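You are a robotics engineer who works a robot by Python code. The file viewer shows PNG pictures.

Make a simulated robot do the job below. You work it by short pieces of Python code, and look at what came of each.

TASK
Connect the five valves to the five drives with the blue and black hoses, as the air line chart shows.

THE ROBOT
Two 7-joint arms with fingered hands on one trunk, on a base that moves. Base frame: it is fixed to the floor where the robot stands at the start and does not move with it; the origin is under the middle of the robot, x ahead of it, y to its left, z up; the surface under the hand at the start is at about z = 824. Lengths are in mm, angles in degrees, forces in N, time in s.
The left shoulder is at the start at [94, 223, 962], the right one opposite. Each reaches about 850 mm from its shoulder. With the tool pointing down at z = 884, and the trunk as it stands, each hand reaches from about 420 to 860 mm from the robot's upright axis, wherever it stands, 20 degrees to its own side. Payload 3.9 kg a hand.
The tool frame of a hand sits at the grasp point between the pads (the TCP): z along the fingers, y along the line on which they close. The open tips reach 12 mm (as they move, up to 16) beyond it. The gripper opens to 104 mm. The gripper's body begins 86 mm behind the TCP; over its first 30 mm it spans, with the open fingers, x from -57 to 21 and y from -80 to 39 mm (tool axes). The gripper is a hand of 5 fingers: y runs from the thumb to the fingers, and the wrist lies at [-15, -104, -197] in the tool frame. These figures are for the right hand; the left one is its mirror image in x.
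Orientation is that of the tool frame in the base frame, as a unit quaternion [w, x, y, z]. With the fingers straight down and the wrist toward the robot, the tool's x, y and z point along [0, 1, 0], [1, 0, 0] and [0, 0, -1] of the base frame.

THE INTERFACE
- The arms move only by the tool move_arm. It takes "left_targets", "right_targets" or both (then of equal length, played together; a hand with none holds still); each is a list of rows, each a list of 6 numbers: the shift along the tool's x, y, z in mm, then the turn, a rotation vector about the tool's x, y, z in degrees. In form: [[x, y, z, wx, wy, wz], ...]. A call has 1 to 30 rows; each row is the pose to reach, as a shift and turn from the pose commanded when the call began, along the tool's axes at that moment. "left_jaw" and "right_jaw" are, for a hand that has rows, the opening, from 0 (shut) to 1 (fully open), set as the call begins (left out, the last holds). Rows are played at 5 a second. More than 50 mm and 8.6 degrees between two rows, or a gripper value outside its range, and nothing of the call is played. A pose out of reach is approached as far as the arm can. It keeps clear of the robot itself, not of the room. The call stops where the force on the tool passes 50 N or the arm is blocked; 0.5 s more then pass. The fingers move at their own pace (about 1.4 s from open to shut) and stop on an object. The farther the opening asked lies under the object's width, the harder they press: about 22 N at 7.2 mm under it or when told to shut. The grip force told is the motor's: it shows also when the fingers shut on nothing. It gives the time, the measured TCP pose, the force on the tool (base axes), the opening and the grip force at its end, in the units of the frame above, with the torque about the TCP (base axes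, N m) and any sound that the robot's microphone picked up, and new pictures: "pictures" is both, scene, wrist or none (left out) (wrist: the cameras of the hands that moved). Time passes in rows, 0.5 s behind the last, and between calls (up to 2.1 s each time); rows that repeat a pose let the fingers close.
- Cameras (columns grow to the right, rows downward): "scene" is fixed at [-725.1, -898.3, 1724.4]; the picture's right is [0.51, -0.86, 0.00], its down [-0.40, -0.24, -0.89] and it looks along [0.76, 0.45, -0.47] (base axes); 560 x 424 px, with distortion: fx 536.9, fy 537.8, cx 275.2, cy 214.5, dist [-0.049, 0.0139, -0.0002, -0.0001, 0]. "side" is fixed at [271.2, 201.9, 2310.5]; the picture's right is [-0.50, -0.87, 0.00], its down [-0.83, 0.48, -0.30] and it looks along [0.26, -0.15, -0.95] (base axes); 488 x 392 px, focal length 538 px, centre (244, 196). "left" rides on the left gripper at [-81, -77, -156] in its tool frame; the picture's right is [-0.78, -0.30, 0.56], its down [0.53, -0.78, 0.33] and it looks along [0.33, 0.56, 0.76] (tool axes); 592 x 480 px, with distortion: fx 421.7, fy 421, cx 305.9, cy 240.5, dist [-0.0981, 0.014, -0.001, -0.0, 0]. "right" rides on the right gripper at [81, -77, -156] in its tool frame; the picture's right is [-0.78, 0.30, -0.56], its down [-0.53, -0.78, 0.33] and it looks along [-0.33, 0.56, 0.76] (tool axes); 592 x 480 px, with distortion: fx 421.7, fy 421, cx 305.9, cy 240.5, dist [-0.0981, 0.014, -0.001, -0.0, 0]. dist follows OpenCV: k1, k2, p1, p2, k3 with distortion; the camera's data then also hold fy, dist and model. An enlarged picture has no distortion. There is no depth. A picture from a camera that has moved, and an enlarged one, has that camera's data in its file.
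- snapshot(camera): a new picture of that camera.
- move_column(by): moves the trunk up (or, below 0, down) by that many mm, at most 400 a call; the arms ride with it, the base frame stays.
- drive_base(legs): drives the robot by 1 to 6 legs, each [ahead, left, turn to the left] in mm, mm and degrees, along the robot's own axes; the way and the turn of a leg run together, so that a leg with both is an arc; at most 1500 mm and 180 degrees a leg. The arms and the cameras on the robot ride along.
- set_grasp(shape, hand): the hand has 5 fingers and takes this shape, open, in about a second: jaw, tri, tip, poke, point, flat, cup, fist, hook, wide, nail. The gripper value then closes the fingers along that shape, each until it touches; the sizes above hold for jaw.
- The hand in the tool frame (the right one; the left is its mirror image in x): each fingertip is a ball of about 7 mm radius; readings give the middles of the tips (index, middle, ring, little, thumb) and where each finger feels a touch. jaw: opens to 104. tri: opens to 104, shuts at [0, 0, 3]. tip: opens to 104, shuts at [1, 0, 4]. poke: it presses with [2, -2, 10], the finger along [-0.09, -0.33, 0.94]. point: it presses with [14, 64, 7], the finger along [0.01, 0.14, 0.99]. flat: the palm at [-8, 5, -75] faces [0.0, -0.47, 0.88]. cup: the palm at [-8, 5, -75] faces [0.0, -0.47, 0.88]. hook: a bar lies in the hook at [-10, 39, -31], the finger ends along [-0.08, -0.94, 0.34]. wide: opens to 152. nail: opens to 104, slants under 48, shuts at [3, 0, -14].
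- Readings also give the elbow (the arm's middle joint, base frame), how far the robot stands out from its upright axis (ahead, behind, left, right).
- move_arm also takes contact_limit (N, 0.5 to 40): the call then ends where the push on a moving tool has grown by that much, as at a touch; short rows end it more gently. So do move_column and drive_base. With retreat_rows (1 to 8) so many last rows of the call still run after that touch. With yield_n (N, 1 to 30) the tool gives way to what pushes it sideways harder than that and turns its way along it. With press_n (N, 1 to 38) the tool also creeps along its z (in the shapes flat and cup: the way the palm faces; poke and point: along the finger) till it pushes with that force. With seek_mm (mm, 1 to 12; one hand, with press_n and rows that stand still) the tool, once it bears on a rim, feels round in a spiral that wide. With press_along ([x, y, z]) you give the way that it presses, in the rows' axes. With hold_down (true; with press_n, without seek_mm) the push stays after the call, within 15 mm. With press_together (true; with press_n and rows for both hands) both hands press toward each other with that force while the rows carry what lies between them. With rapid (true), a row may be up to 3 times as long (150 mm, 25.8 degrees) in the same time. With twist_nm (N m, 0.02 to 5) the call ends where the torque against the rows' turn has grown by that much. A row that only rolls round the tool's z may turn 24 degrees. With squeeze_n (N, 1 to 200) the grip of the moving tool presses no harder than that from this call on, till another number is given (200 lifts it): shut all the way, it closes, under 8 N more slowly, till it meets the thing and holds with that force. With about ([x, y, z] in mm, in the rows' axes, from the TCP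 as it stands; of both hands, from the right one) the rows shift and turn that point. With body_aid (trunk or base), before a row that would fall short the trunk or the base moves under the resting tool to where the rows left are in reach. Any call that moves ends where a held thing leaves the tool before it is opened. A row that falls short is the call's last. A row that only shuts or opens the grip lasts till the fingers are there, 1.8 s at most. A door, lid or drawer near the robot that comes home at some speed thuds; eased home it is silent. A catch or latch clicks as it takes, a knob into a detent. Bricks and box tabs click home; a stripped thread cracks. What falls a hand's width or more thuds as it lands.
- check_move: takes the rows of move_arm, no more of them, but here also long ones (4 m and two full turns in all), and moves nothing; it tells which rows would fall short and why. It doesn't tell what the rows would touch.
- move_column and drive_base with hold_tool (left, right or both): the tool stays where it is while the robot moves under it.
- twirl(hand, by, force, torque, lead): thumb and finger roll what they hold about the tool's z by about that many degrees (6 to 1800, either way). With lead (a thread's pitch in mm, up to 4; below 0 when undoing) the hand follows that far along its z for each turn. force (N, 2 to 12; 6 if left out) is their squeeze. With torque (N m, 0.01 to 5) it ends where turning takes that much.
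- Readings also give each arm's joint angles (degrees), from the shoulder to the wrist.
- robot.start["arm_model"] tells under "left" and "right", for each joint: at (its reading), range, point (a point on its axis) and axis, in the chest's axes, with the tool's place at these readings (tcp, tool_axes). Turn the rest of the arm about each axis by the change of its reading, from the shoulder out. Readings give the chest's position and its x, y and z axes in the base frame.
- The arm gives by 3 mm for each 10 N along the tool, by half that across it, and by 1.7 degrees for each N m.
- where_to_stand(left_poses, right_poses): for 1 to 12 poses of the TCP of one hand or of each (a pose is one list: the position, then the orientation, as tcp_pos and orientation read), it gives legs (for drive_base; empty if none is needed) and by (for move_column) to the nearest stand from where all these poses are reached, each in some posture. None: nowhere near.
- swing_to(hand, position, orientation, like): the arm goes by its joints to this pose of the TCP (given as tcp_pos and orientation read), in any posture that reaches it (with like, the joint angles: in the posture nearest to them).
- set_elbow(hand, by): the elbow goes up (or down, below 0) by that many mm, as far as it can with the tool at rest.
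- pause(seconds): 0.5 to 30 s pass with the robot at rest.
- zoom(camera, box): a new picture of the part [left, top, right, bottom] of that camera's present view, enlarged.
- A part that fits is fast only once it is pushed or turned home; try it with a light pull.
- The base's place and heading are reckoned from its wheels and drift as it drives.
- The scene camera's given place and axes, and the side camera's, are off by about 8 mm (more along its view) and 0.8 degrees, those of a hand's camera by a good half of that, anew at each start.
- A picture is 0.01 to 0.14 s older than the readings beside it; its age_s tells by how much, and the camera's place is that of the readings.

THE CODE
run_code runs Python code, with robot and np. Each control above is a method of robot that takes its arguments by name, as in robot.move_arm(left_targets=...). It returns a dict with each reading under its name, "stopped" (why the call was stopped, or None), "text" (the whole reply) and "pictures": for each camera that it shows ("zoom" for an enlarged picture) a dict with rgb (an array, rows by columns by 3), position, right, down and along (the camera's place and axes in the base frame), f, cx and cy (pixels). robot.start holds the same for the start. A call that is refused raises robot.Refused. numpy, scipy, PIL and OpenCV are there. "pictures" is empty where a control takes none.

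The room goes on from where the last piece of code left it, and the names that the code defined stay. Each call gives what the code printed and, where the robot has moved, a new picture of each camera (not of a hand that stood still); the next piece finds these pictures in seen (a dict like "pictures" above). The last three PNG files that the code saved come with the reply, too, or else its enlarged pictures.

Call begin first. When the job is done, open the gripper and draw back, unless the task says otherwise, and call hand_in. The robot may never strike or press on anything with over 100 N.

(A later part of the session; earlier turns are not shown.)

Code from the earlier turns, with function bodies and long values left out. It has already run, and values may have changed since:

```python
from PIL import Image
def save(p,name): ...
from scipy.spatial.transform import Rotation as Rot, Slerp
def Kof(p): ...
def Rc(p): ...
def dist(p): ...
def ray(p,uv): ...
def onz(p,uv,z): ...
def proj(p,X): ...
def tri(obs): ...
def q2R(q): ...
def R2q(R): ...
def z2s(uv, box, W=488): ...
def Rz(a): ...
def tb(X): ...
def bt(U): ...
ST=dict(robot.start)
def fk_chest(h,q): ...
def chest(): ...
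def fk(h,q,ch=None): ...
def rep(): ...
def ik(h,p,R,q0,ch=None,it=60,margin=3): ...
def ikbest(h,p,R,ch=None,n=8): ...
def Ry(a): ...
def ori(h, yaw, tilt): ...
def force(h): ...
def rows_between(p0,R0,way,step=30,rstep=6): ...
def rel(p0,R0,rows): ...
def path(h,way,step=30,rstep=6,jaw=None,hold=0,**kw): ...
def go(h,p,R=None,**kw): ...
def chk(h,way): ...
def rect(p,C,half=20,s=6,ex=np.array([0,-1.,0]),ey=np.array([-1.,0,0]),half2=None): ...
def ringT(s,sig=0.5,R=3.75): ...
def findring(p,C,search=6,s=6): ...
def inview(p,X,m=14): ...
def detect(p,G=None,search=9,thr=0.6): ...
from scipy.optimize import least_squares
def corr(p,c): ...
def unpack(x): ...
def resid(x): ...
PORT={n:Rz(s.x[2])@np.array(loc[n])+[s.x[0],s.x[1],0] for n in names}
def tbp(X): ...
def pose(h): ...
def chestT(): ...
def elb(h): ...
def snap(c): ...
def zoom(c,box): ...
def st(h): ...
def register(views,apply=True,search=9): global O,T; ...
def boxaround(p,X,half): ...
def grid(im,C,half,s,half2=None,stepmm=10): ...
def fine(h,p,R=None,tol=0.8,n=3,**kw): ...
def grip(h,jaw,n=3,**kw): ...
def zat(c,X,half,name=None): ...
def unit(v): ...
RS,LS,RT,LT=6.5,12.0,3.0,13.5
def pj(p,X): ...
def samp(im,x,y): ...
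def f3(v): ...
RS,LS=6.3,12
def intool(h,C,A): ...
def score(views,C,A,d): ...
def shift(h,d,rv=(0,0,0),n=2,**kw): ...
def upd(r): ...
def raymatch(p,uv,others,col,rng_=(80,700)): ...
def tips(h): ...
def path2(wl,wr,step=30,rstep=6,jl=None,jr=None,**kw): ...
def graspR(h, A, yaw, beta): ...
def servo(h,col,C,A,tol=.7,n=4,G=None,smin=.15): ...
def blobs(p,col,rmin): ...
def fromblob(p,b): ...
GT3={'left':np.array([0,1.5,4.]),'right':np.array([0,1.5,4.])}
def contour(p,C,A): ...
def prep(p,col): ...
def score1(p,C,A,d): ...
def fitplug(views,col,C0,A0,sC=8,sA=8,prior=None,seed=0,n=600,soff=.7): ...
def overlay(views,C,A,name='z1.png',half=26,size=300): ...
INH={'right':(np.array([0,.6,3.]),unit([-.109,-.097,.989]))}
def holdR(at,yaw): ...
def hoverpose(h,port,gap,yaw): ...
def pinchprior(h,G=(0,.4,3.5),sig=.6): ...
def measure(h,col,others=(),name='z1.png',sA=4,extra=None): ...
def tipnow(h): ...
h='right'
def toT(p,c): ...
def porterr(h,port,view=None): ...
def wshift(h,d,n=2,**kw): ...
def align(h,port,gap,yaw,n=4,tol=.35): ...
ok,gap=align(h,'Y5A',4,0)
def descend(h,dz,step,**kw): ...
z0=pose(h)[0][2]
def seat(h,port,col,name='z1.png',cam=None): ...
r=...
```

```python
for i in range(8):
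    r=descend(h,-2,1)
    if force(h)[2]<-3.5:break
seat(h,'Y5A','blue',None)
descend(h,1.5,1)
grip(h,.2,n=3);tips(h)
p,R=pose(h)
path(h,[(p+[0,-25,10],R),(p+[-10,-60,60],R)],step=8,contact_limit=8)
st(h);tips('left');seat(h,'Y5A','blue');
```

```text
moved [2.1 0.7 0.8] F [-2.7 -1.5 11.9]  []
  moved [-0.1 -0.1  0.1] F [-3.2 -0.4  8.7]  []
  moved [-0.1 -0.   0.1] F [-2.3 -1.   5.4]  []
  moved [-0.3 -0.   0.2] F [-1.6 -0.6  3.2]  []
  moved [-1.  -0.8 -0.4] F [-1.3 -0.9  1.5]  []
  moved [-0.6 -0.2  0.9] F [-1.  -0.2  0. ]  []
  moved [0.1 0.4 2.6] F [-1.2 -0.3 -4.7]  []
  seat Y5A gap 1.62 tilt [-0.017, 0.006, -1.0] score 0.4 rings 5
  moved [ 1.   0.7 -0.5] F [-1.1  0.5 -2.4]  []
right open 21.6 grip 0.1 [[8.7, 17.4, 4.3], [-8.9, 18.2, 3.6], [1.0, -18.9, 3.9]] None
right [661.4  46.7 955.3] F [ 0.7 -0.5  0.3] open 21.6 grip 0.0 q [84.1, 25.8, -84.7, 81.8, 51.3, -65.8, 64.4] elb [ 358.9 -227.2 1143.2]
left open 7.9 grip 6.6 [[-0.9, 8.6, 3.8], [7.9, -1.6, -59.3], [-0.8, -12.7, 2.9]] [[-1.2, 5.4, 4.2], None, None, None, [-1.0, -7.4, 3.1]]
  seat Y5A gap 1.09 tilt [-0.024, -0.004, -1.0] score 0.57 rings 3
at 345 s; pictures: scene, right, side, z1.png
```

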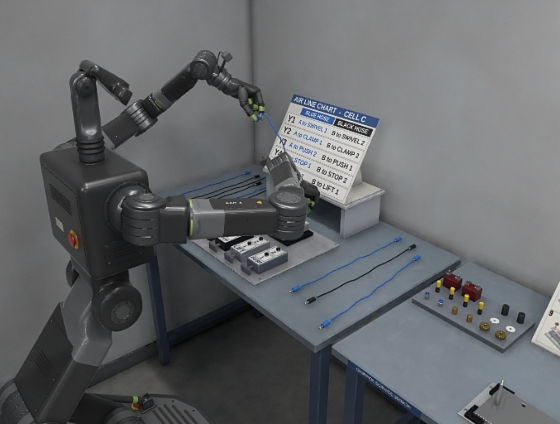

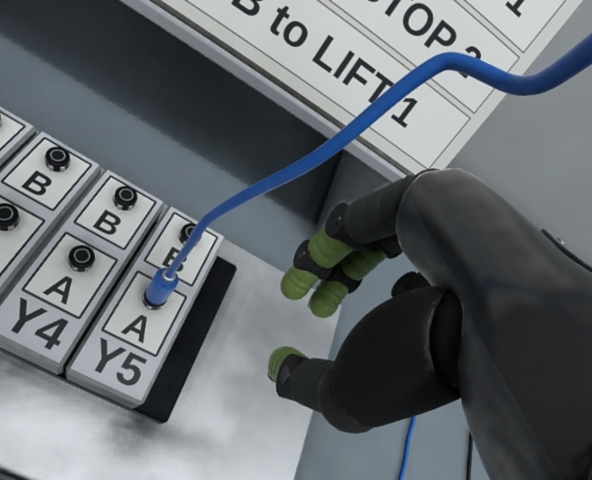

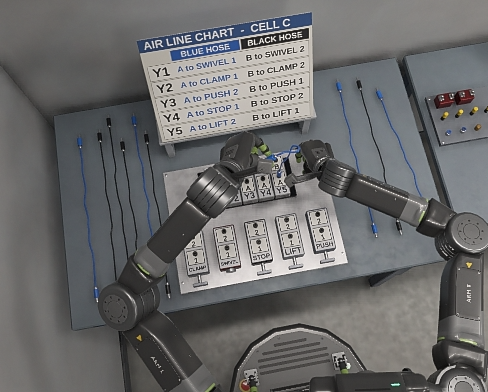

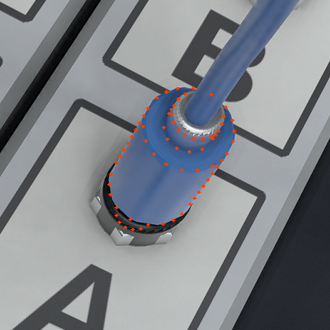

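```python
path2([(np.array([520,270,1160.]),ori('left',0,45))],[(np.array([560,-40,1080.]),ori('right',10,60))],step=12,rstep=4,jr=.45)
upd(robot.pause(seconds=1.5));tips('left')
z1=zoom('right',[0,0,450,365]);save(z1,'z1.png');z2=zat('side',[600,170,1080],70,'z2.png');z3=zat('scene',[600,170,1060],70,'z3.png')
```

```text
left open 8.3 grip 5.7 [[-0.9, 8.6, 3.8], [7.9, -1.6, -59.3], [-0.8, -12.7, 2.9]] [[-0.8, 4.2, 3.9], None, None, None, [-0.7, -7.7, 2.9]]
at 351 s; pictures: scene, right, left, side, z1.png, z2.png, z3.png
```

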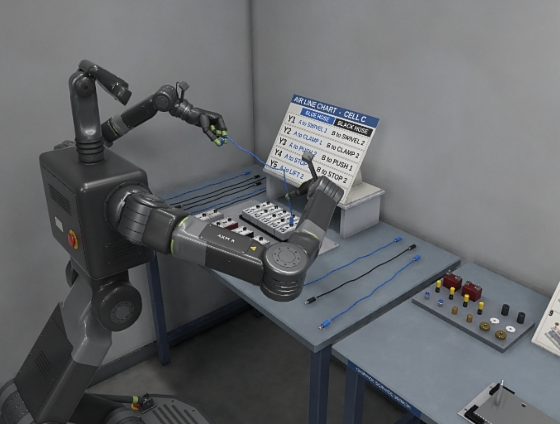

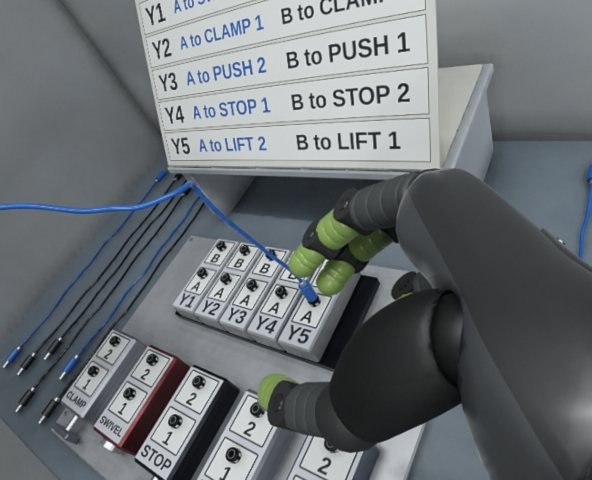

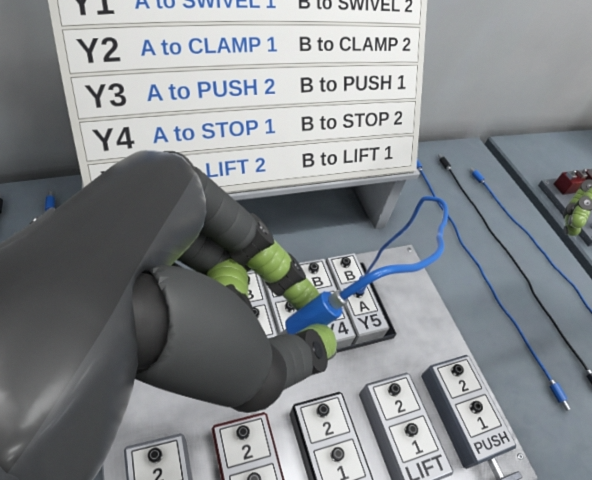

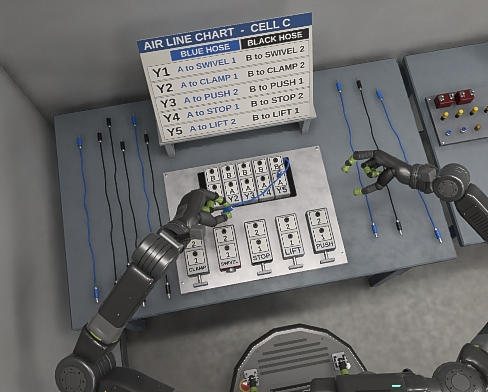

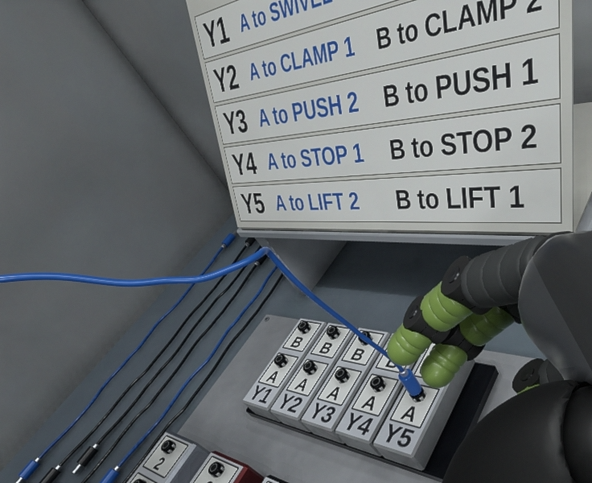

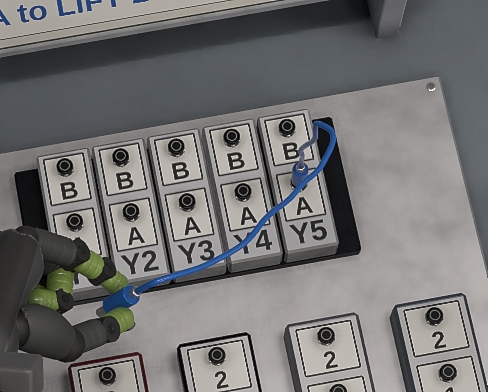

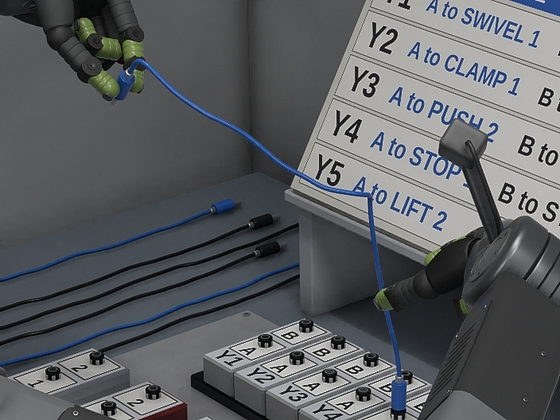

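```python
pts=[]
for uv in [(150,68),(175,89),(200,110),(225,123),(250,138),(275,159),(300,175),(325,187),(350,194),(369,197),(373,240),(381,290),(394,340),(399,375)]:
    X=raymatch(z3,uv,[z2],'blue',(1500,1900));X2=raymatch(z3,uv,[z1,z2],'blue',(1500,1900))
    print(uv,X[:3].round(0).tolist(),X2[:1].round(0).tolist())
Image.new('RGB',(8,8)).save('n.png')
```

```text
(150, 68) [[522.0, 233.0, 1182.0]] []
(175, 89) [[530.0, 210.0, 1169.0]] []
(200, 110) [[540.0, 192.0, 1154.0]] []
(225, 123) [[551.0, 175.0, 1145.0]] [[552.0, 176.0, 1145.0]]
(250, 138) [[566.0, 162.0, 1133.0]] [[566.0, 162.0, 1133.0]]
(275, 159) [[578.0, 147.0, 1117.0]] [[578.0, 147.0, 1117.0]]
(300, 175) [[593.0, 134.0, 1103.0]] [[593.0, 134.0, 1103.0]]
(325, 187) [[605.0, 118.0, 1095.0]] [[605.0, 118.0, 1095.0]]
(350, 194) [[621.0, 106.0, 1089.0]] [[621.0, 106.0, 1089.0]]
(369, 197) [[643.0, 109.0, 1079.0], [635.0, 100.0, 1084.0]] [[639.0, 104.0, 1082.0]]
(373, 240) [[638.0, 98.0, 1047.0]] [[638.0, 99.0, 1046.0]]
(381, 290) [[646.0, 97.0, 1001.0]] []
(394, 340) [[657.0, 94.0, 953.0]] []
(399, 375) [[664.0, 96.0, 917.0], [673.0, 106.0, 911.0]] [[664.0, 96.0, 917.0]]
at 351 s; pictures: n.png
```

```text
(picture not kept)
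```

```python
R=ori('right',42,38);Hc=np.array([585,141,1110.]);tgt=Hc-R@[0,0,-4]
print(chk('right',[(tgt-R[:,2]*60,R),(tgt,R)])[:80])
go('right',tgt-R[:,2]*60,R,jaw=0.35);go('right',tgt,R,step=10);st('right')
z1=zat('right',Hc,80,'z1.png')
grip('right',0,n=9,squeeze_n=3);tips('right');tips('left');z1=zat('right',Hc,80,'z2.png')
```

```text
every row is in reach
right fingertips at the last pose, as now bent (base frame
right [ 582.8  143.3 1106. ] F [-0.7  0.4 -0.3] open 36.2 grip 0.1 q [85.5, 22.4, -64.8, 69.5, 106.9, -67.6, 13.2] elb [ 370.1 -211.6 1160.1]
right open 0.0 grip 3.2 [[8.6, 2.8, 3.9], [-7.6, 0.9, 4.0], [0.2, -8.0, 4.1]] None
left open 7.0 grip 5.4 [[-0.9, 8.6, 3.8], [7.9, -1.6, -59.3], [-1.0, -13.2, 3.0]] [[-0.8, 3.7, 3.7], None, None, None, [-2.1, -8.1, 3.5]]
at 360 s; pictures: scene, right, side, z1.png, z2.png
```

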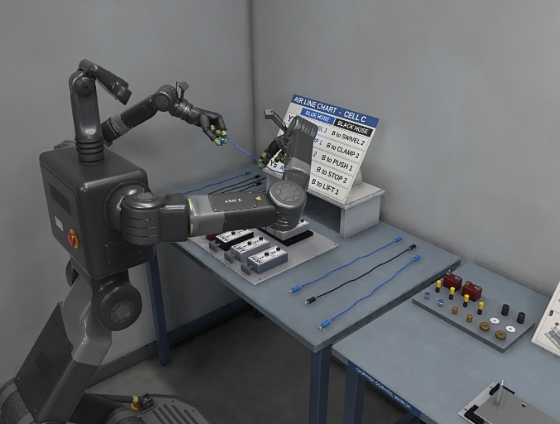

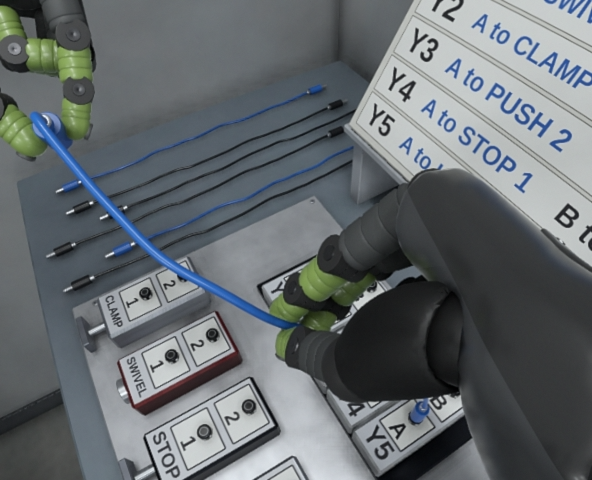

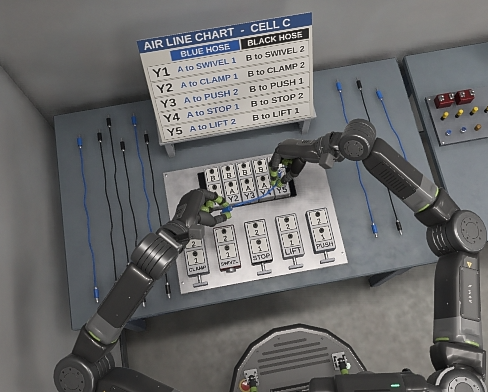

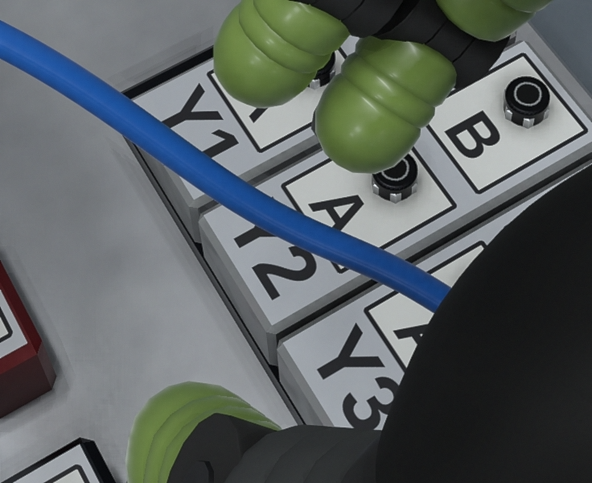

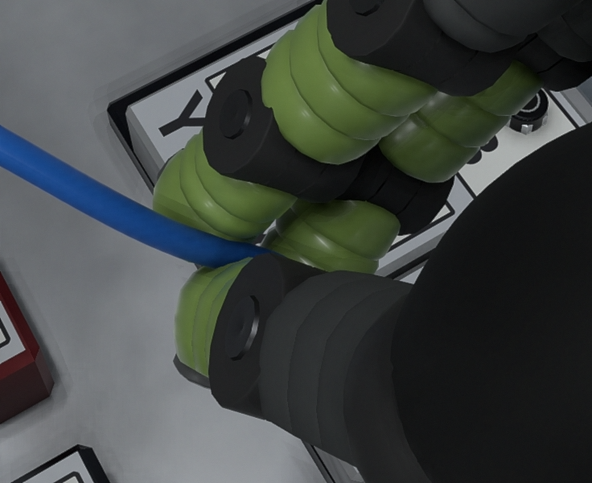

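```python
path2([(np.array([500,215,1060.]),ori('left',-20,45))],[(np.array([575,85,1125.]),ori('right',35,15))],step=10,rstep=4)
grip('left',.35,n=3)
p,R=pose('left');go('left',[510,260,1010],ori('left',-10,20),step=15)
upd(robot.set_grasp(shape='tri',hand='left'));grip('left',.3,n=5)
upd(robot.pause(seconds=3))
a=snap('left');b=blobs(a,'blue',8);print(b)
z2=zat('side',[550,120,1020],50,'z2.png');z3=zat('scene',[560,120,1020],60,'z3.png')
```

```text
[(np.int64(513), np.int64(149), 10.8)]
at 377 s; pictures: scene, right, left, side, z2.png, z3.png
```

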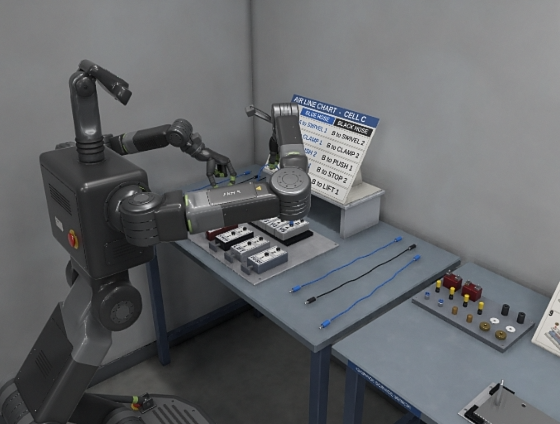

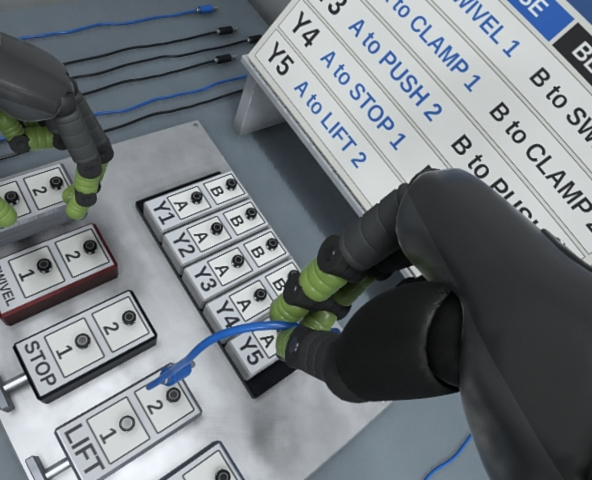

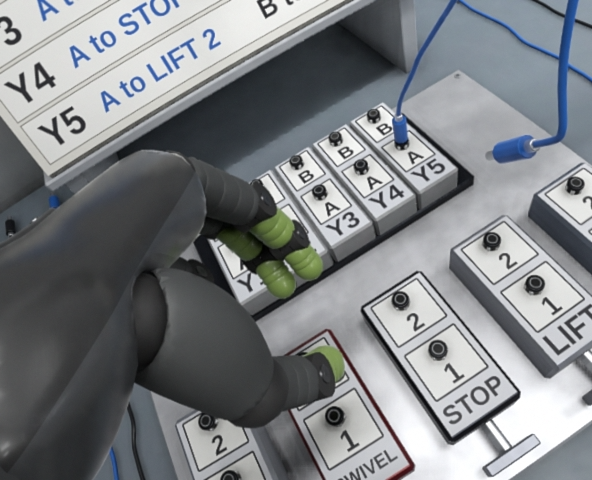

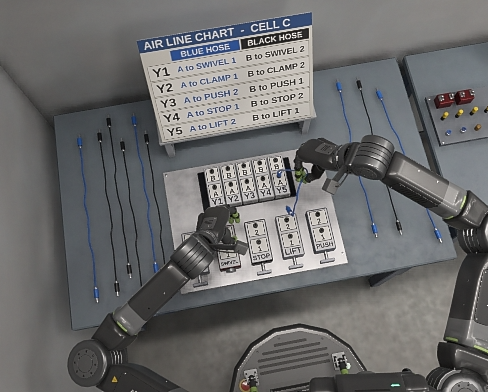

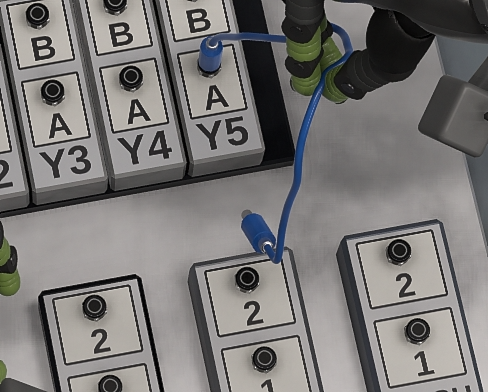

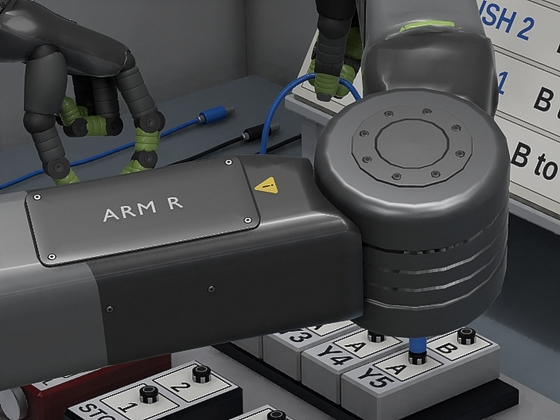

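```python
X0,e=tri([(a,(513,149)),(z2,(258,232))]);X1,e1=tri([(a,(488,155)),(z2,(246,212))]);print(X0,e,X1,e1)
z1=zat('left',X0,70);zr=zat('right',X0,70)
C,A,s=fitplug([z1,z2,zr],'blue',X0,X1-X0,2,8);print(C,f3(A),s,np.degrees(np.arccos(-A[2])),np.degrees(np.arctan2(A[1],A[0])))
overlay([z1,z2,zr],C,A,'z1.png',35)
zl=zoom('left',[380,0,592,172])
for uv in [(450,392),(490,385),(505,330),(512,250),(520,150),(530,50)]: print(raymatch(zl,uv,[z2],'blue')[:2].round(0).tolist())
```

```text
[540.5 112.1 981.5] [0.39, 0.39] [557.1 113.6 963.1] [0.11, 0.11]
[541.2 110.7 979.6] [0.659, 0.059, -0.75] 0.62 41.39484010024463 5.119918691108417
[[522.0, 110.0, 1004.0], [526.0, 103.0, 995.0]]
[[516.0, 108.0, 1008.0]]
[[515.0, 111.0, 1024.0]]
[[521.0, 108.0, 1036.0], [515.0, 117.0, 1045.0]]
[[517.0, 120.0, 1063.0], [526.0, 107.0, 1051.0]]
[[516.0, 126.0, 1081.0], [532.0, 103.0, 1064.0]]
at 377 s; pictures: z1.png
```

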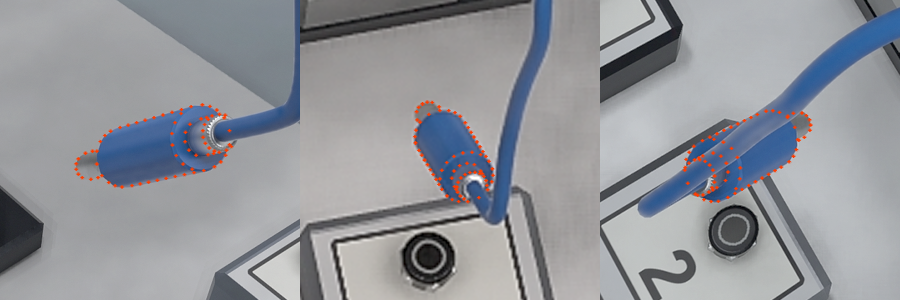

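```python
h='left';R=graspR(h,A,0,28);tgt=C-R@GT3[h];side=unit(np.cross(A,R[:,1]));side*=np.sign(side[1])
print(chk(h,[(tgt+side*50,R),(tgt,R)])[:200])
go(h,tgt+side*50,R,step=20,jaw=0.3);go(h,tgt,R,step=8);st(h)
C,A,z,ok=servo(h,'blue',C,A,G=GT3[h],tol=1);print(ok)
zr=zat('right',C,70,'z2.png')
overlay([z],C,A,'z1.png',size=400,half=35);
```

```text
every row is in reach
left fingertips at the last pose, as now bent (base frame): [[557.0, -89.0, 996.0], [568.0, -76.0, 991.0], [532.0, -20.0, 1009.0], [536.0, -7.0, 1009.0], [530.0, -68.0, 964.0]]
left [539.  111.5 981.2] F [0.9 0.  0.4] open 31.0 grip 0.0 q [43.2, 30.4, -64.1, 121.6, -15.1, -59.7, 80.4] elb [257.8 492.6 971.9]
  servo [-0.5  0.8  2.4] [0.474, 0.022, 0.88] 0.4
True
at 381 s; pictures: scene, left, side, z2.png, z1.png
```

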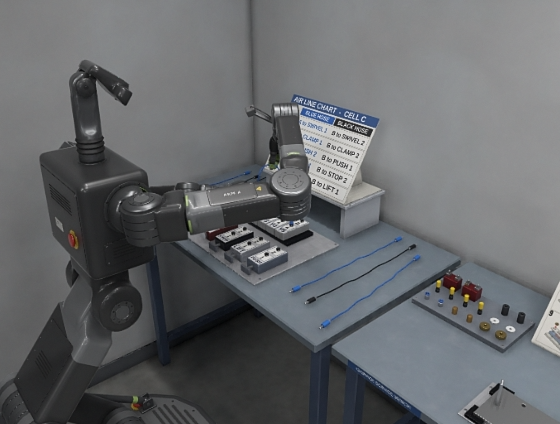

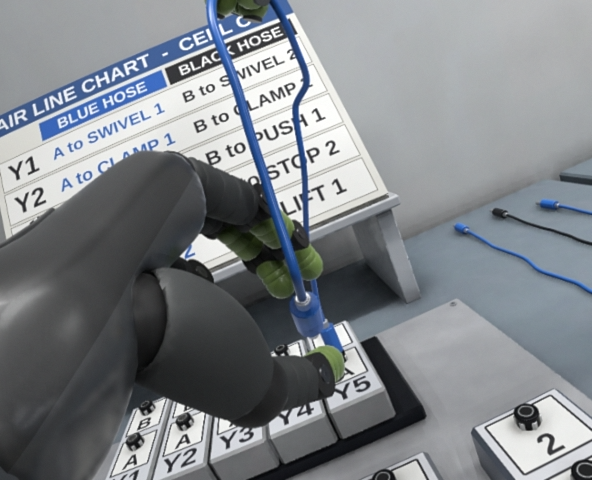

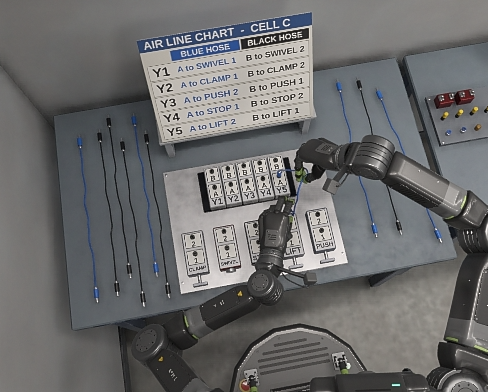

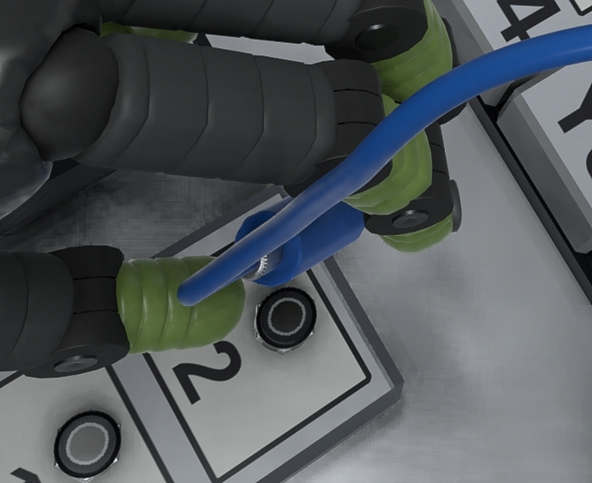

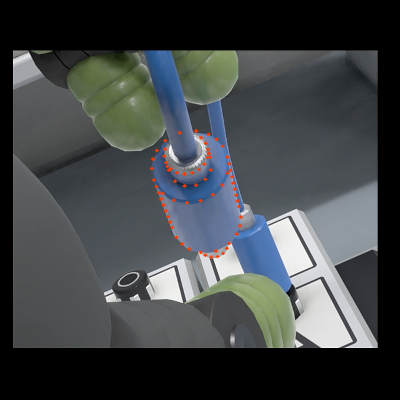

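```python
r=grip(h,0,n=7,squeeze_n=7);tips(h)
INH[h]=(np.array([0,.4,3.]),unit([.35,0,.93]))
ims=[]
for i in range(3):
    c,a,s,vs=measure(h,'blue',name=None,sA=8);ims.append(overlay(vs,c,a,None,26,300));tips(h)
    if i<2: grip(h,0,n=12,squeeze_n=12)
Image.fromarray(np.hstack(ims)).save('z1.png')
```

```text
left open 5.5 grip 7.3 [[-9.1, 8.7, 4.3], [8.8, 8.9, 3.1], [-0.9, -11.0, 3.6]] [[-4.9, 6.2, 2.5], [5.9, 5.9, 8.1], None, None, [-2.3, -6.6, 3.7]]
  in hand [-0.8  0.5  3. ] [0.361, -0.176, 0.916] tip [ 8.4 -4.  26.4] [0.36]
left open 5.5 grip 7.3 [[-9.1, 8.7, 4.3], [8.8, 8.9, 3.1], [-0.9, -11.0, 3.6]] [[-4.9, 6.2, 2.5], [5.9, 5.9, 8.1], None, None, [-2.3, -6.6, 3.7]]
  in hand [-0.1  0.1  4.1] [0.279, -0.308, 0.91] tip [ 7.  -7.8 27.3] [0.29]
left open 3.9 grip 12.3 [[-8.5, 8.1, 3.7], [8.8, 8.9, 3.1], [-1.3, -10.3, 3.3]] [[-6.1, 5.1, 2.1], [5.9, 6.8, 7.7], None, None, [-1.1, -4.2, 3.0]]
  in hand [-0.2  0.5  3.7] [0.244, -0.275, 0.93] tip [ 6.  -6.5 27.4] [0.3]
left open 3.8 grip 12.2 [[-8.5, 8.1, 3.7], [8.8, 8.9, 3.1], [-0.5, -9.0, 3.7]] [[-5.3, 4.7, 3.5], [6.4, 6.7, 7.1], None, None, [-0.9, -4.7, 3.3]]
at 392 s; pictures: scene, left, side, z1.png
```

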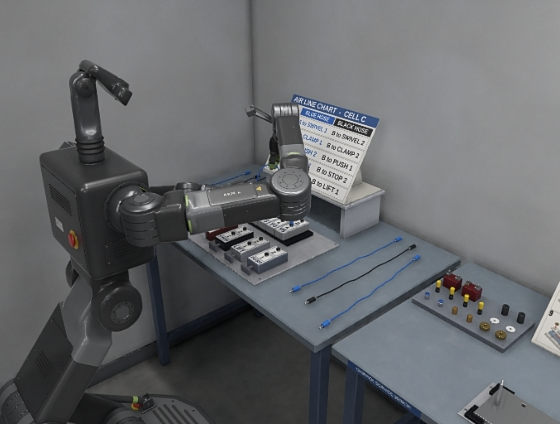

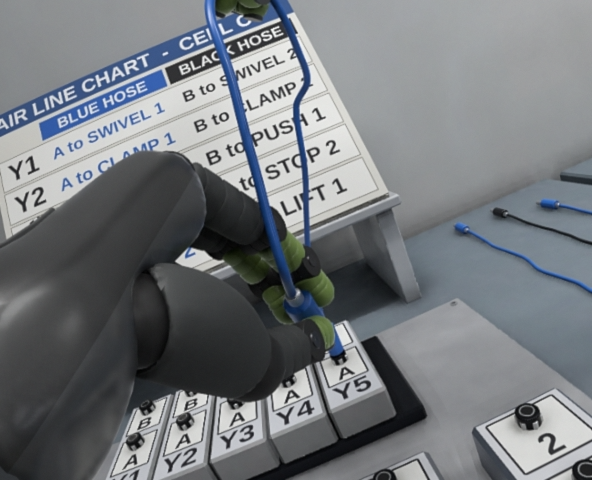

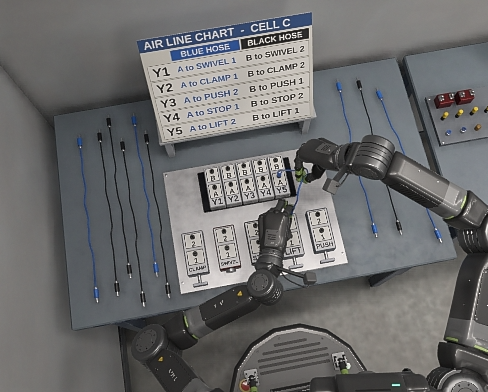

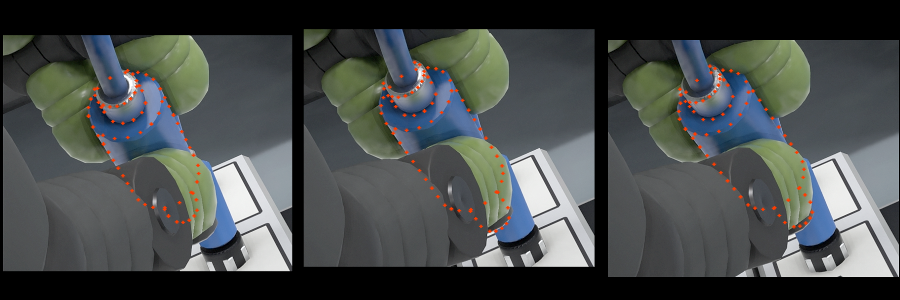

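```python
grip(h,0,n=1,squeeze_n=7)
INH[h]=(np.array([-.3,.4,3.5]),unit([.27,-.22,.93]))
p,R=hoverpose('left','LIFT2',35,0)
print(chk('left',[(p,R)])[:60],chk('right',[([600,5,1000],ori('right',20,60))])[:60])
path2([(p,R)],[(np.array([600,5,1000.]),ori('right',20,60))],step=10,rstep=3)
st('left');tips('left')
c,a,s,vs=measure('left','blue',['right'],sA=8);print(c,f3(a));save(vs[1],'z2.png')
```

```text
every row is in reach
left fingertips at the last pose, as n every row is in reach
right fingertips at the last pose, as 
left [541.6 108.7 935.3] F [0.3 0.1 0.4] open 4.7 grip 6.8 q [52.4, 22.5, -61.8, 112.4, 15.8, -80.2, 73.3] elb [301.5 450.  992.9]
left open 4.7 grip 6.8 [[-8.6, 8.2, 4.2], [8.8, 8.9, 3.1], [-1.4, -8.8, 2.9]] [[-5.0, 5.0, 3.1], [5.2, 5.5, 6.3], None, None, [-0.8, -5.5, 3.5]]
  in hand [0.1 1.4 2.9] [0.238, -0.109, 0.965] tip [ 6.2 -1.4 27.5] [0.32, 0.36]
[543.7 108.  932.8] [0.115, -0.043, -0.992]
at 402 s; pictures: scene, right, left, side, z1.png, z2.png
```

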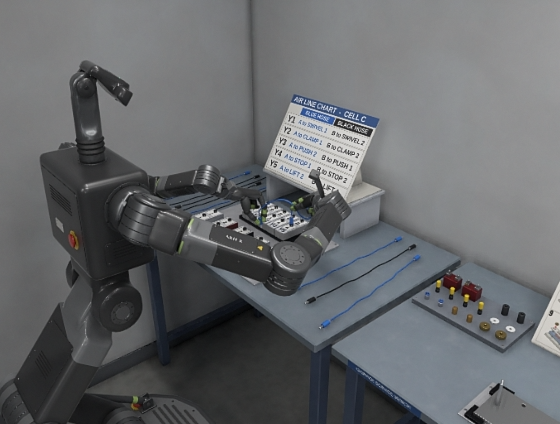

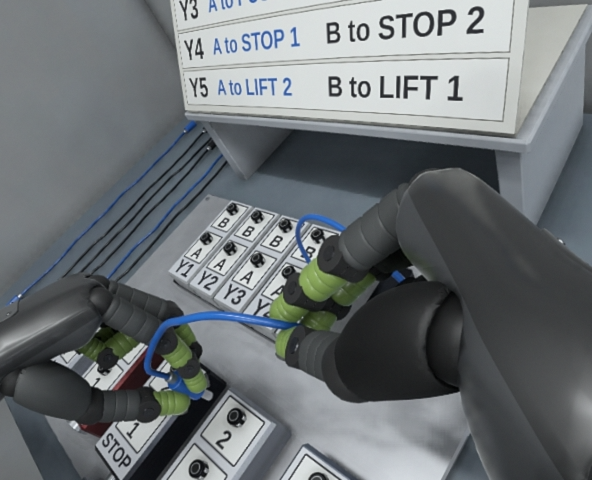

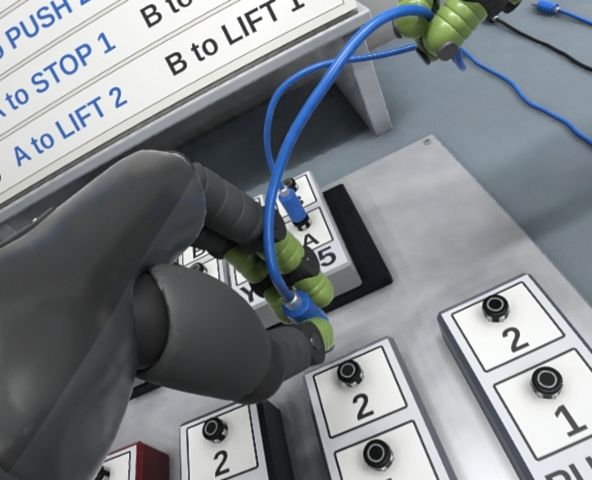

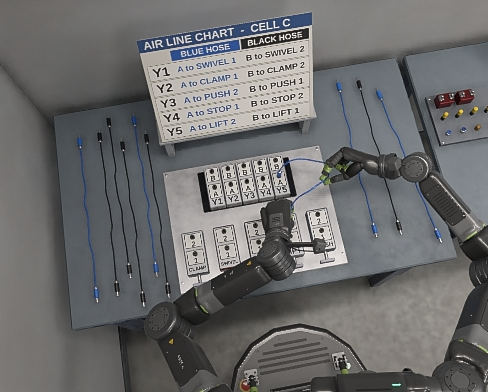

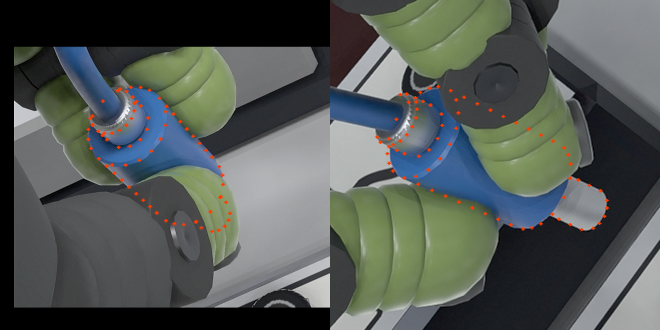

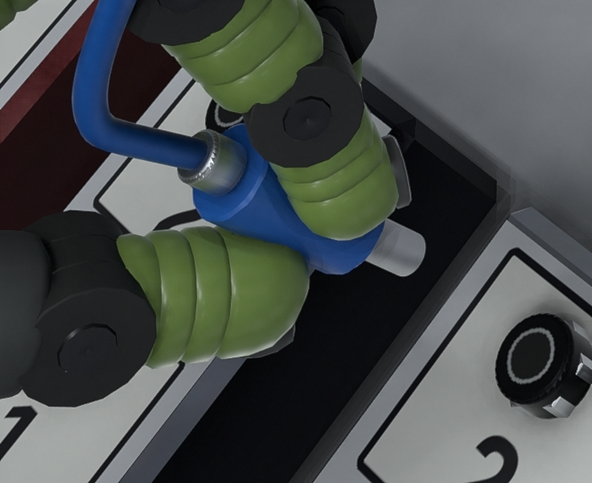

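```python
def look(h,col,port,others=(),name='z1.png',sA=4):
    p,R=pose(h);ct,at=INH[h];vs=[];ks=[]
    for c in (h,)+tuple(others):
        full=snap(c);e,k=porterr(c,port,full) if c in('left','right') else (np.zeros(3),-1)
        if c==h: eh=e;C=p-eh+R@ct;A=R@at
        z=zoom(c,boxaround(full,C+e+4*A,55 if c in('left','right') else 44));z['position']=z['position']-e;vs.append(z);ks.append(k)
    g=p-eh+R@np.array([0,.6,3.5])
    def pr(C,A):
        e=C-g;e=e-(e*A).sum(1,keepdims=True)*A
        return .01*(e*e).sum(1)/.6**2
    c,a,s=fitplug(vs,col,C,A,2,sA,prior=pr,soff=.35 if min(ks)>=2 else .8)
    ct,at=R.T@(c-p+eh),R.T@a;tip=c+a*(LS+LT);d=PORT[port]-tip
    print('  look',port,'ct',ct,'at',f3(at),'| d',np.round(d,2).tolist(),'ang',round(np.degrees(np.arccos(-a[2])),1),'sc',[v['sc'] for v in vs],'rings',ks)
    if s>.15: INH[h]=(ct,at)
    if name: overlay(vs,c,a,name,26,330)
    return d,a,s
def aim(h,col,port,others=(),gap=4,n=5,tol=.4,amax=2.):
    for i in range(n):
        d,a,s=look(h,col,port,others)
        if s<.15: return False,-d[2]
        ang=np.degrees(np.arccos(-a[2]))
        if np.hypot(*d[:2])<tol and ang<amax and abs(-d[2]-gap)<2.: return True,-d[2]
        if i==n-1:break
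        p,R=pose(h);ct,at=INH[h];tt=ct+at*(LS+LT);rv=np.zeros(3)
        if ang>amax*.6: rv=unit(np.cross(a,[0,0,-1]))*np.radians(ang)
        R2=Rot.from_rotvec(rv).as_matrix()@R
        p2=p+R@tt+d+[0,0,gap]-R2@tt
        rows=rel(p,R,rows_between(p,R,[(p2,R2)],10,3));upd(robot.move_arm(**{h+'_targets':rows+rows[-1:]}))
    return False,-d[2]
p,R=hoverpose('left','LIFT2',12,0);go('left',p,R,step=10,rstep=3)
print(aim('left','blue','LIFT2',['right']));tips('left')
```

```text
look LIFT2 ct [0.  1.2 2.5] at [0.242, -0.111, 0.964] | d [1.58, -1.56, -13.65] ang 0.2 sc [0.32, 0.3] rings [5, 1]
  look LIFT2 ct [0.3 1.7 3.1] at [0.232, -0.115, 0.966] | d [-0.92, -0.07, -3.57] ang 0.2 sc [0.34, 0.39] rings [5, 2]
  look LIFT2 ct [-0.   1.3  2.6] at [0.229, -0.12, 0.966] | d [1.2, 0.72, -4.3] ang 0.5 sc [0.34, 0.38] rings [5, 1]
  look LIFT2 ct [0.1 1.4 2.8] at [0.228, -0.116, 0.967] | d [0.06, 0.33, -4.03] ang 0.5 sc [0.34, 0.39] rings [5, 1]
(True, np.float64(4.027146963524046))
left open 4.7 grip 6.5 [[-8.6, 8.2, 4.2], [8.8, 8.9, 3.1], [-1.4, -8.8, 2.9]] [[-5.3, 4.9, 3.6], [5.4, 5.9, 6.8], None, None, [-0.7, -5.2, 3.3]]
at 408 s; pictures: scene, left, side, z1.png
```

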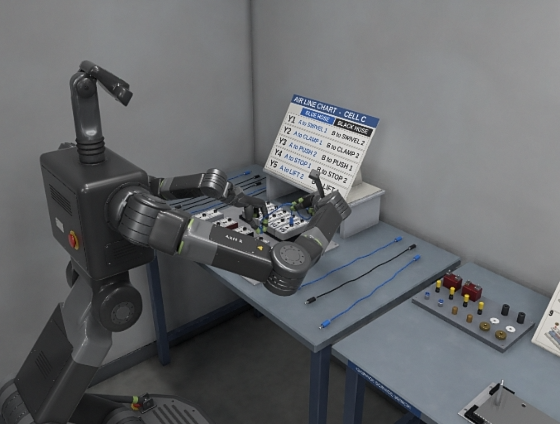

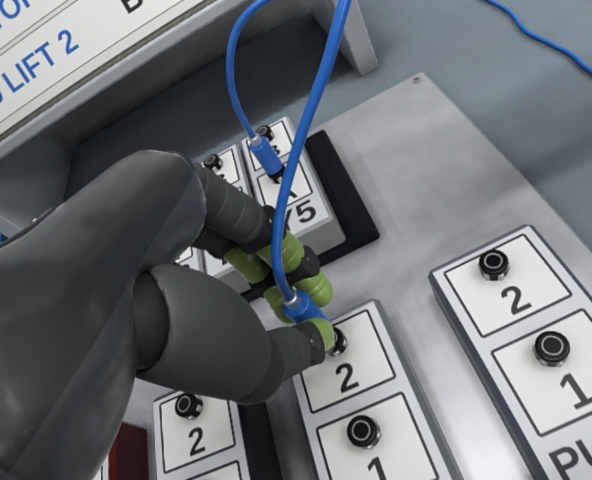

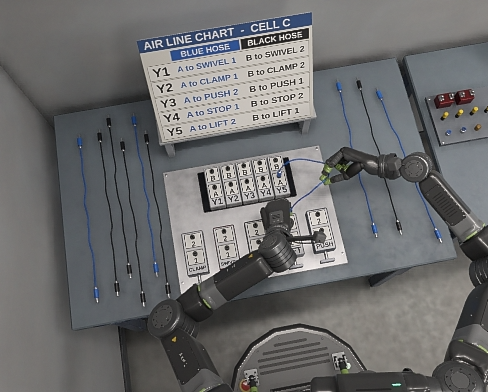

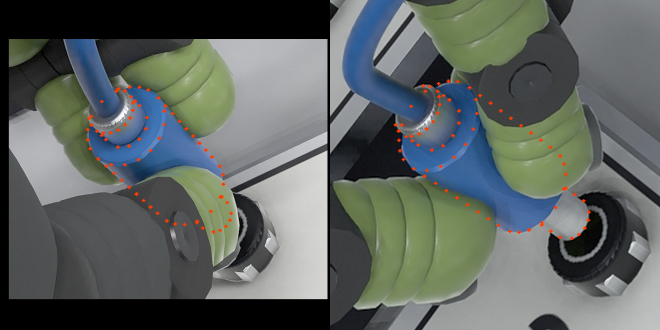

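```python
def wmove(h,d,step=1.,hold=0,**kw):
    p0,R0=pose(h);d=np.array(d,float);n=max(1,int(np.ceil(np.linalg.norm(d)/step)));dt=R0.T@d
    rows=[[float(x) for x in np.r_[dt*(i+1)/n,0,0,0]] for i in range(n)]
    r=upd(robot.move_arm(**{h+'_targets':rows+rows[-1:]*hold},**kw))
    r['heard']=[l for l in r['text'].split('\n') if l.startswith('heard')]
    return r
def enter(h,col,port,gap,others=()):
    z0=pose(h)[0][2];r=wmove(h,[0,0,-(gap+5)],1,contact_limit=3)
    print('  enter: went',round(z0-pose(h)[0][2]-gap,1),'F',force(h),'stop' if r['stopped'] else '')
    d,a,s=look(h,col,port,others);return d[2]
def push(h,sq=15,fmax=24):
    grip(h,0,n=3,squeeze_n=sq);z0=pose(h)[0][2];tot=0;snapd=False
    for i,dz in enumerate([8,4,3,3,3,2,2,2,2]):
        F=force(h);lat=np.clip(F[:2]*.2,-.8,.8)*(np.hypot(*F[:2])>1.5)
        r=wmove(h,[lat[0],lat[1],-dz],1.5,contact_limit=18);tot+=dz
        print('   push',tot,'went',round(z0-pose(h)[0][2],1),'F',force(h),'grip',ST[h+'_grip_force'],ST[h+'_opening'],r['heard'],'stop' if r['stopped'] else '')
        if r['heard']: snapd=True
        if snapd or force(h)[2]>fmax or z0-pose(h)[0][2]>17:break
    return snapd
def pulltest(h):
    F=force(h)[2];r=wmove(h,[0,0,max(2,F*.8)],1.5);z0=pose(h)[0][2]
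    for i in range(7):
        if force(h)[2]<-3: break
        r=wmove(h,[0,0,1.5],1.5)
    F=force(h)[2];print('   pull',round(F,1),'rose',round(pose(h)[0][2]-z0,1),r['heard'])
    wmove(h,[0,0,-2],2);return F<-3
dep=enter('left','blue','LIFT2',4,['right'])
if dep>2.5:
    ok=push('left');seat('left','LIFT2','blue','z2.png',cam='right')
```

```text
enter: went 2.7 F [-1.   0.5  0.6] stop
  look LIFT2 ct [-0.1  1.4  2.3] at [0.232, -0.128, 0.964] | d [-0.69, 0.37, -0.08] ang 0.9 sc [0.35, 0.4] rings [5, 1]
at 412 s; pictures: scene, left, side, z1.png
```

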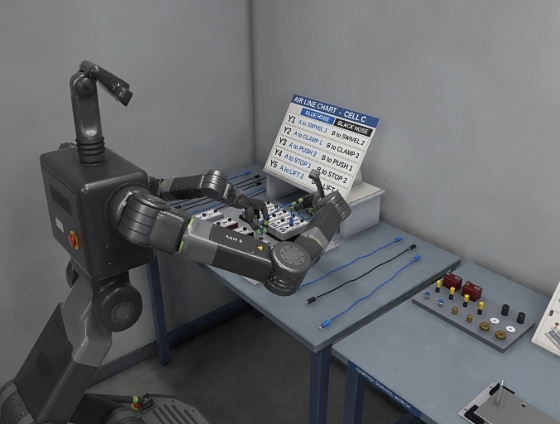

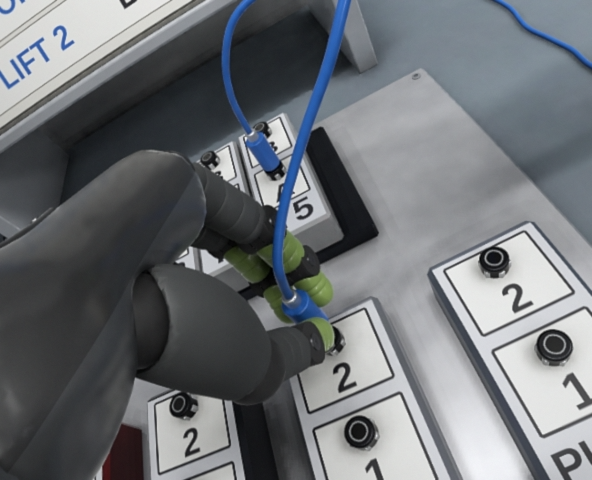

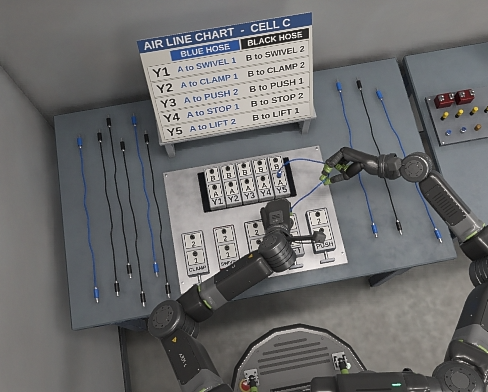

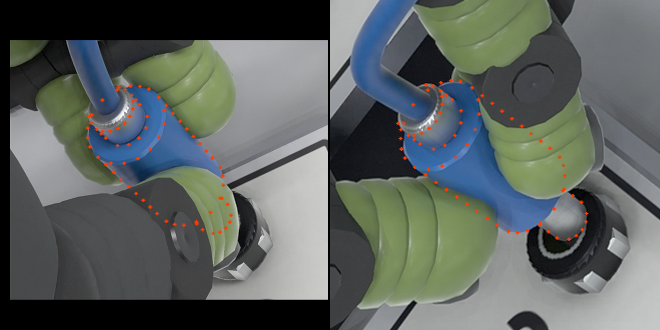

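```python
wmove('left',[0,0,2],2);wmove('left',[-1.2,.4,0],2,hold=1)
d,a,s=look('left','blue','LIFT2',['right'],name='z3.png')
dep=enter('left','blue','LIFT2',-d[2],['right'])
if dep>2.5:
    ok=push('left');seat('left','LIFT2','blue','z2.png',cam='right')
```

```text
look LIFT2 ct [0.3 1.8 3.1] at [0.23, -0.128, 0.965] | d [-0.12, -0.5, -0.98] ang 0.9 sc [0.36, 0.41] rings [5, 2]
  enter: went 4.1 F [-0.  -0.8  3.7] 
  look LIFT2 ct [-0.2  1.5  2.2] at [0.237, -0.142, 0.961] | d [1.09, 0.15, 2.75] ang 1.6 sc [0.38, 0.38] rings [5, 1]
   push 8 went 4.6 F [-1.5  0.5  8.4] grip 15.1 3.7 [] 
   push 12 went 6.2 F [-1.8  0.6 12.5] grip 14.8 3.9 [] 
   push 15 went 5.8 F [-0.6  0.4 13.5] grip 14.8 3.9 [] 
   push 18 went 11.3 F [-0.3 -0.2 12.3] grip 14.9 4.0 ['heard: snap'] 
  seat LIFT2 gap -1.18 tilt [-0.056, 0.002, -0.998] score 0.31 rings 1
at 419 s; pictures: scene, left, side, z3.png, z1.png, z2.png
```

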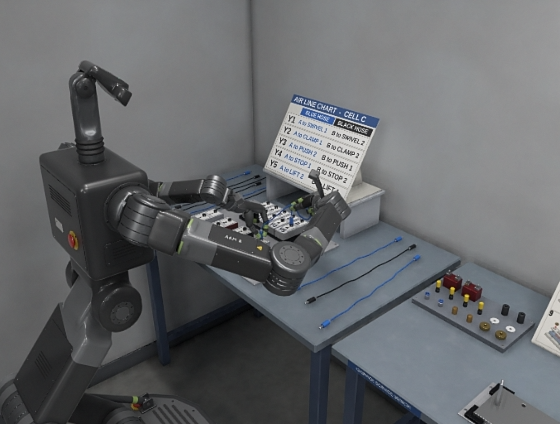

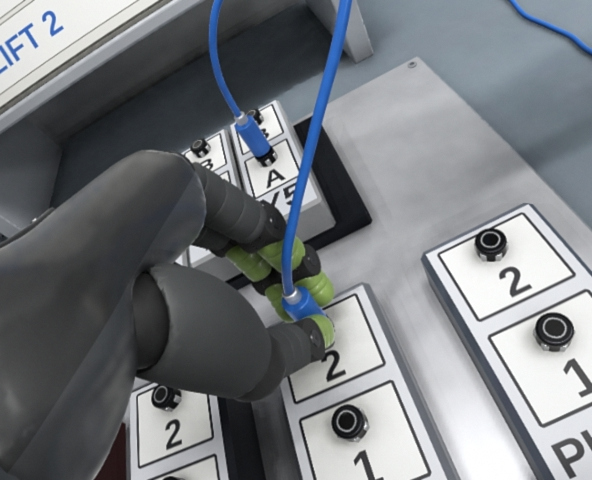

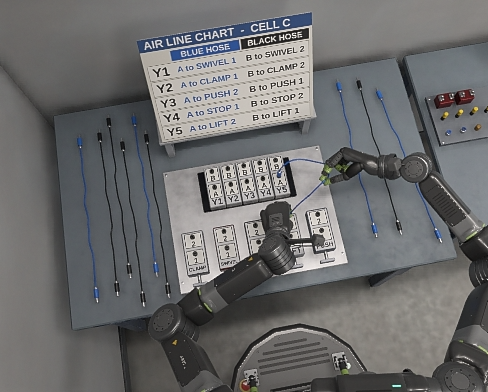

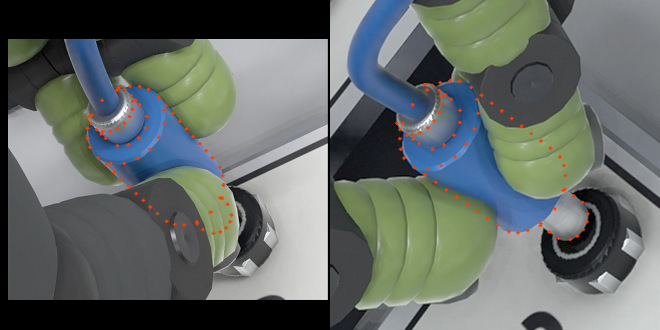

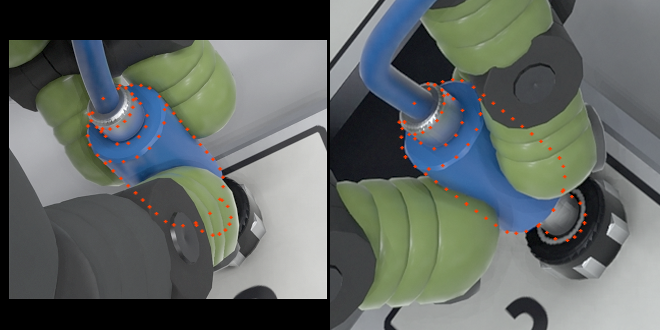

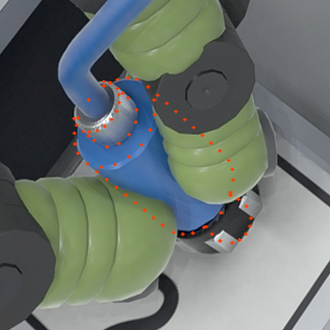

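```python
def release(h,back=(0,0,0)):
    grip(h,.2,n=3);p,R=pose(h);s=-R[:,0]*(1 if h=='right' else -1);s[2]=0;s=unit(s)
    path(h,[(p+s*22+[0,0,10],R),(p+s*55+[0,0,55]+back,R)],step=8,contact_limit=8)
print(pulltest('left'));release('left')
go('left',[500,330,1080],ori('left',0,15))
go('right',[610,-10,930],ori('right',20,50),step=10)
grip('right',.4,n=4);p,R=pose('right');go('right',p-R[:,2]*70,R,step=10)
go('right',[540,-90,1040],ori('right',20,35))
seat('right','LIFT2','blue','z1.png');zat('side',[600,100,900],70,'z2.png');zat('scene',[600,100,900],70,'z3.png');
```

```text
pull -3.2 rose 3.4 []
True
off target left 3.4 0.5 [ 501.9  331.7 1082.3]
  seat LIFT2 gap 1.65 tilt [-0.026, -0.009, -1.0] score 0.6 rings 4
at 439 s; pictures: scene, right, left, side, z1.png, z2.png, z3.png
```

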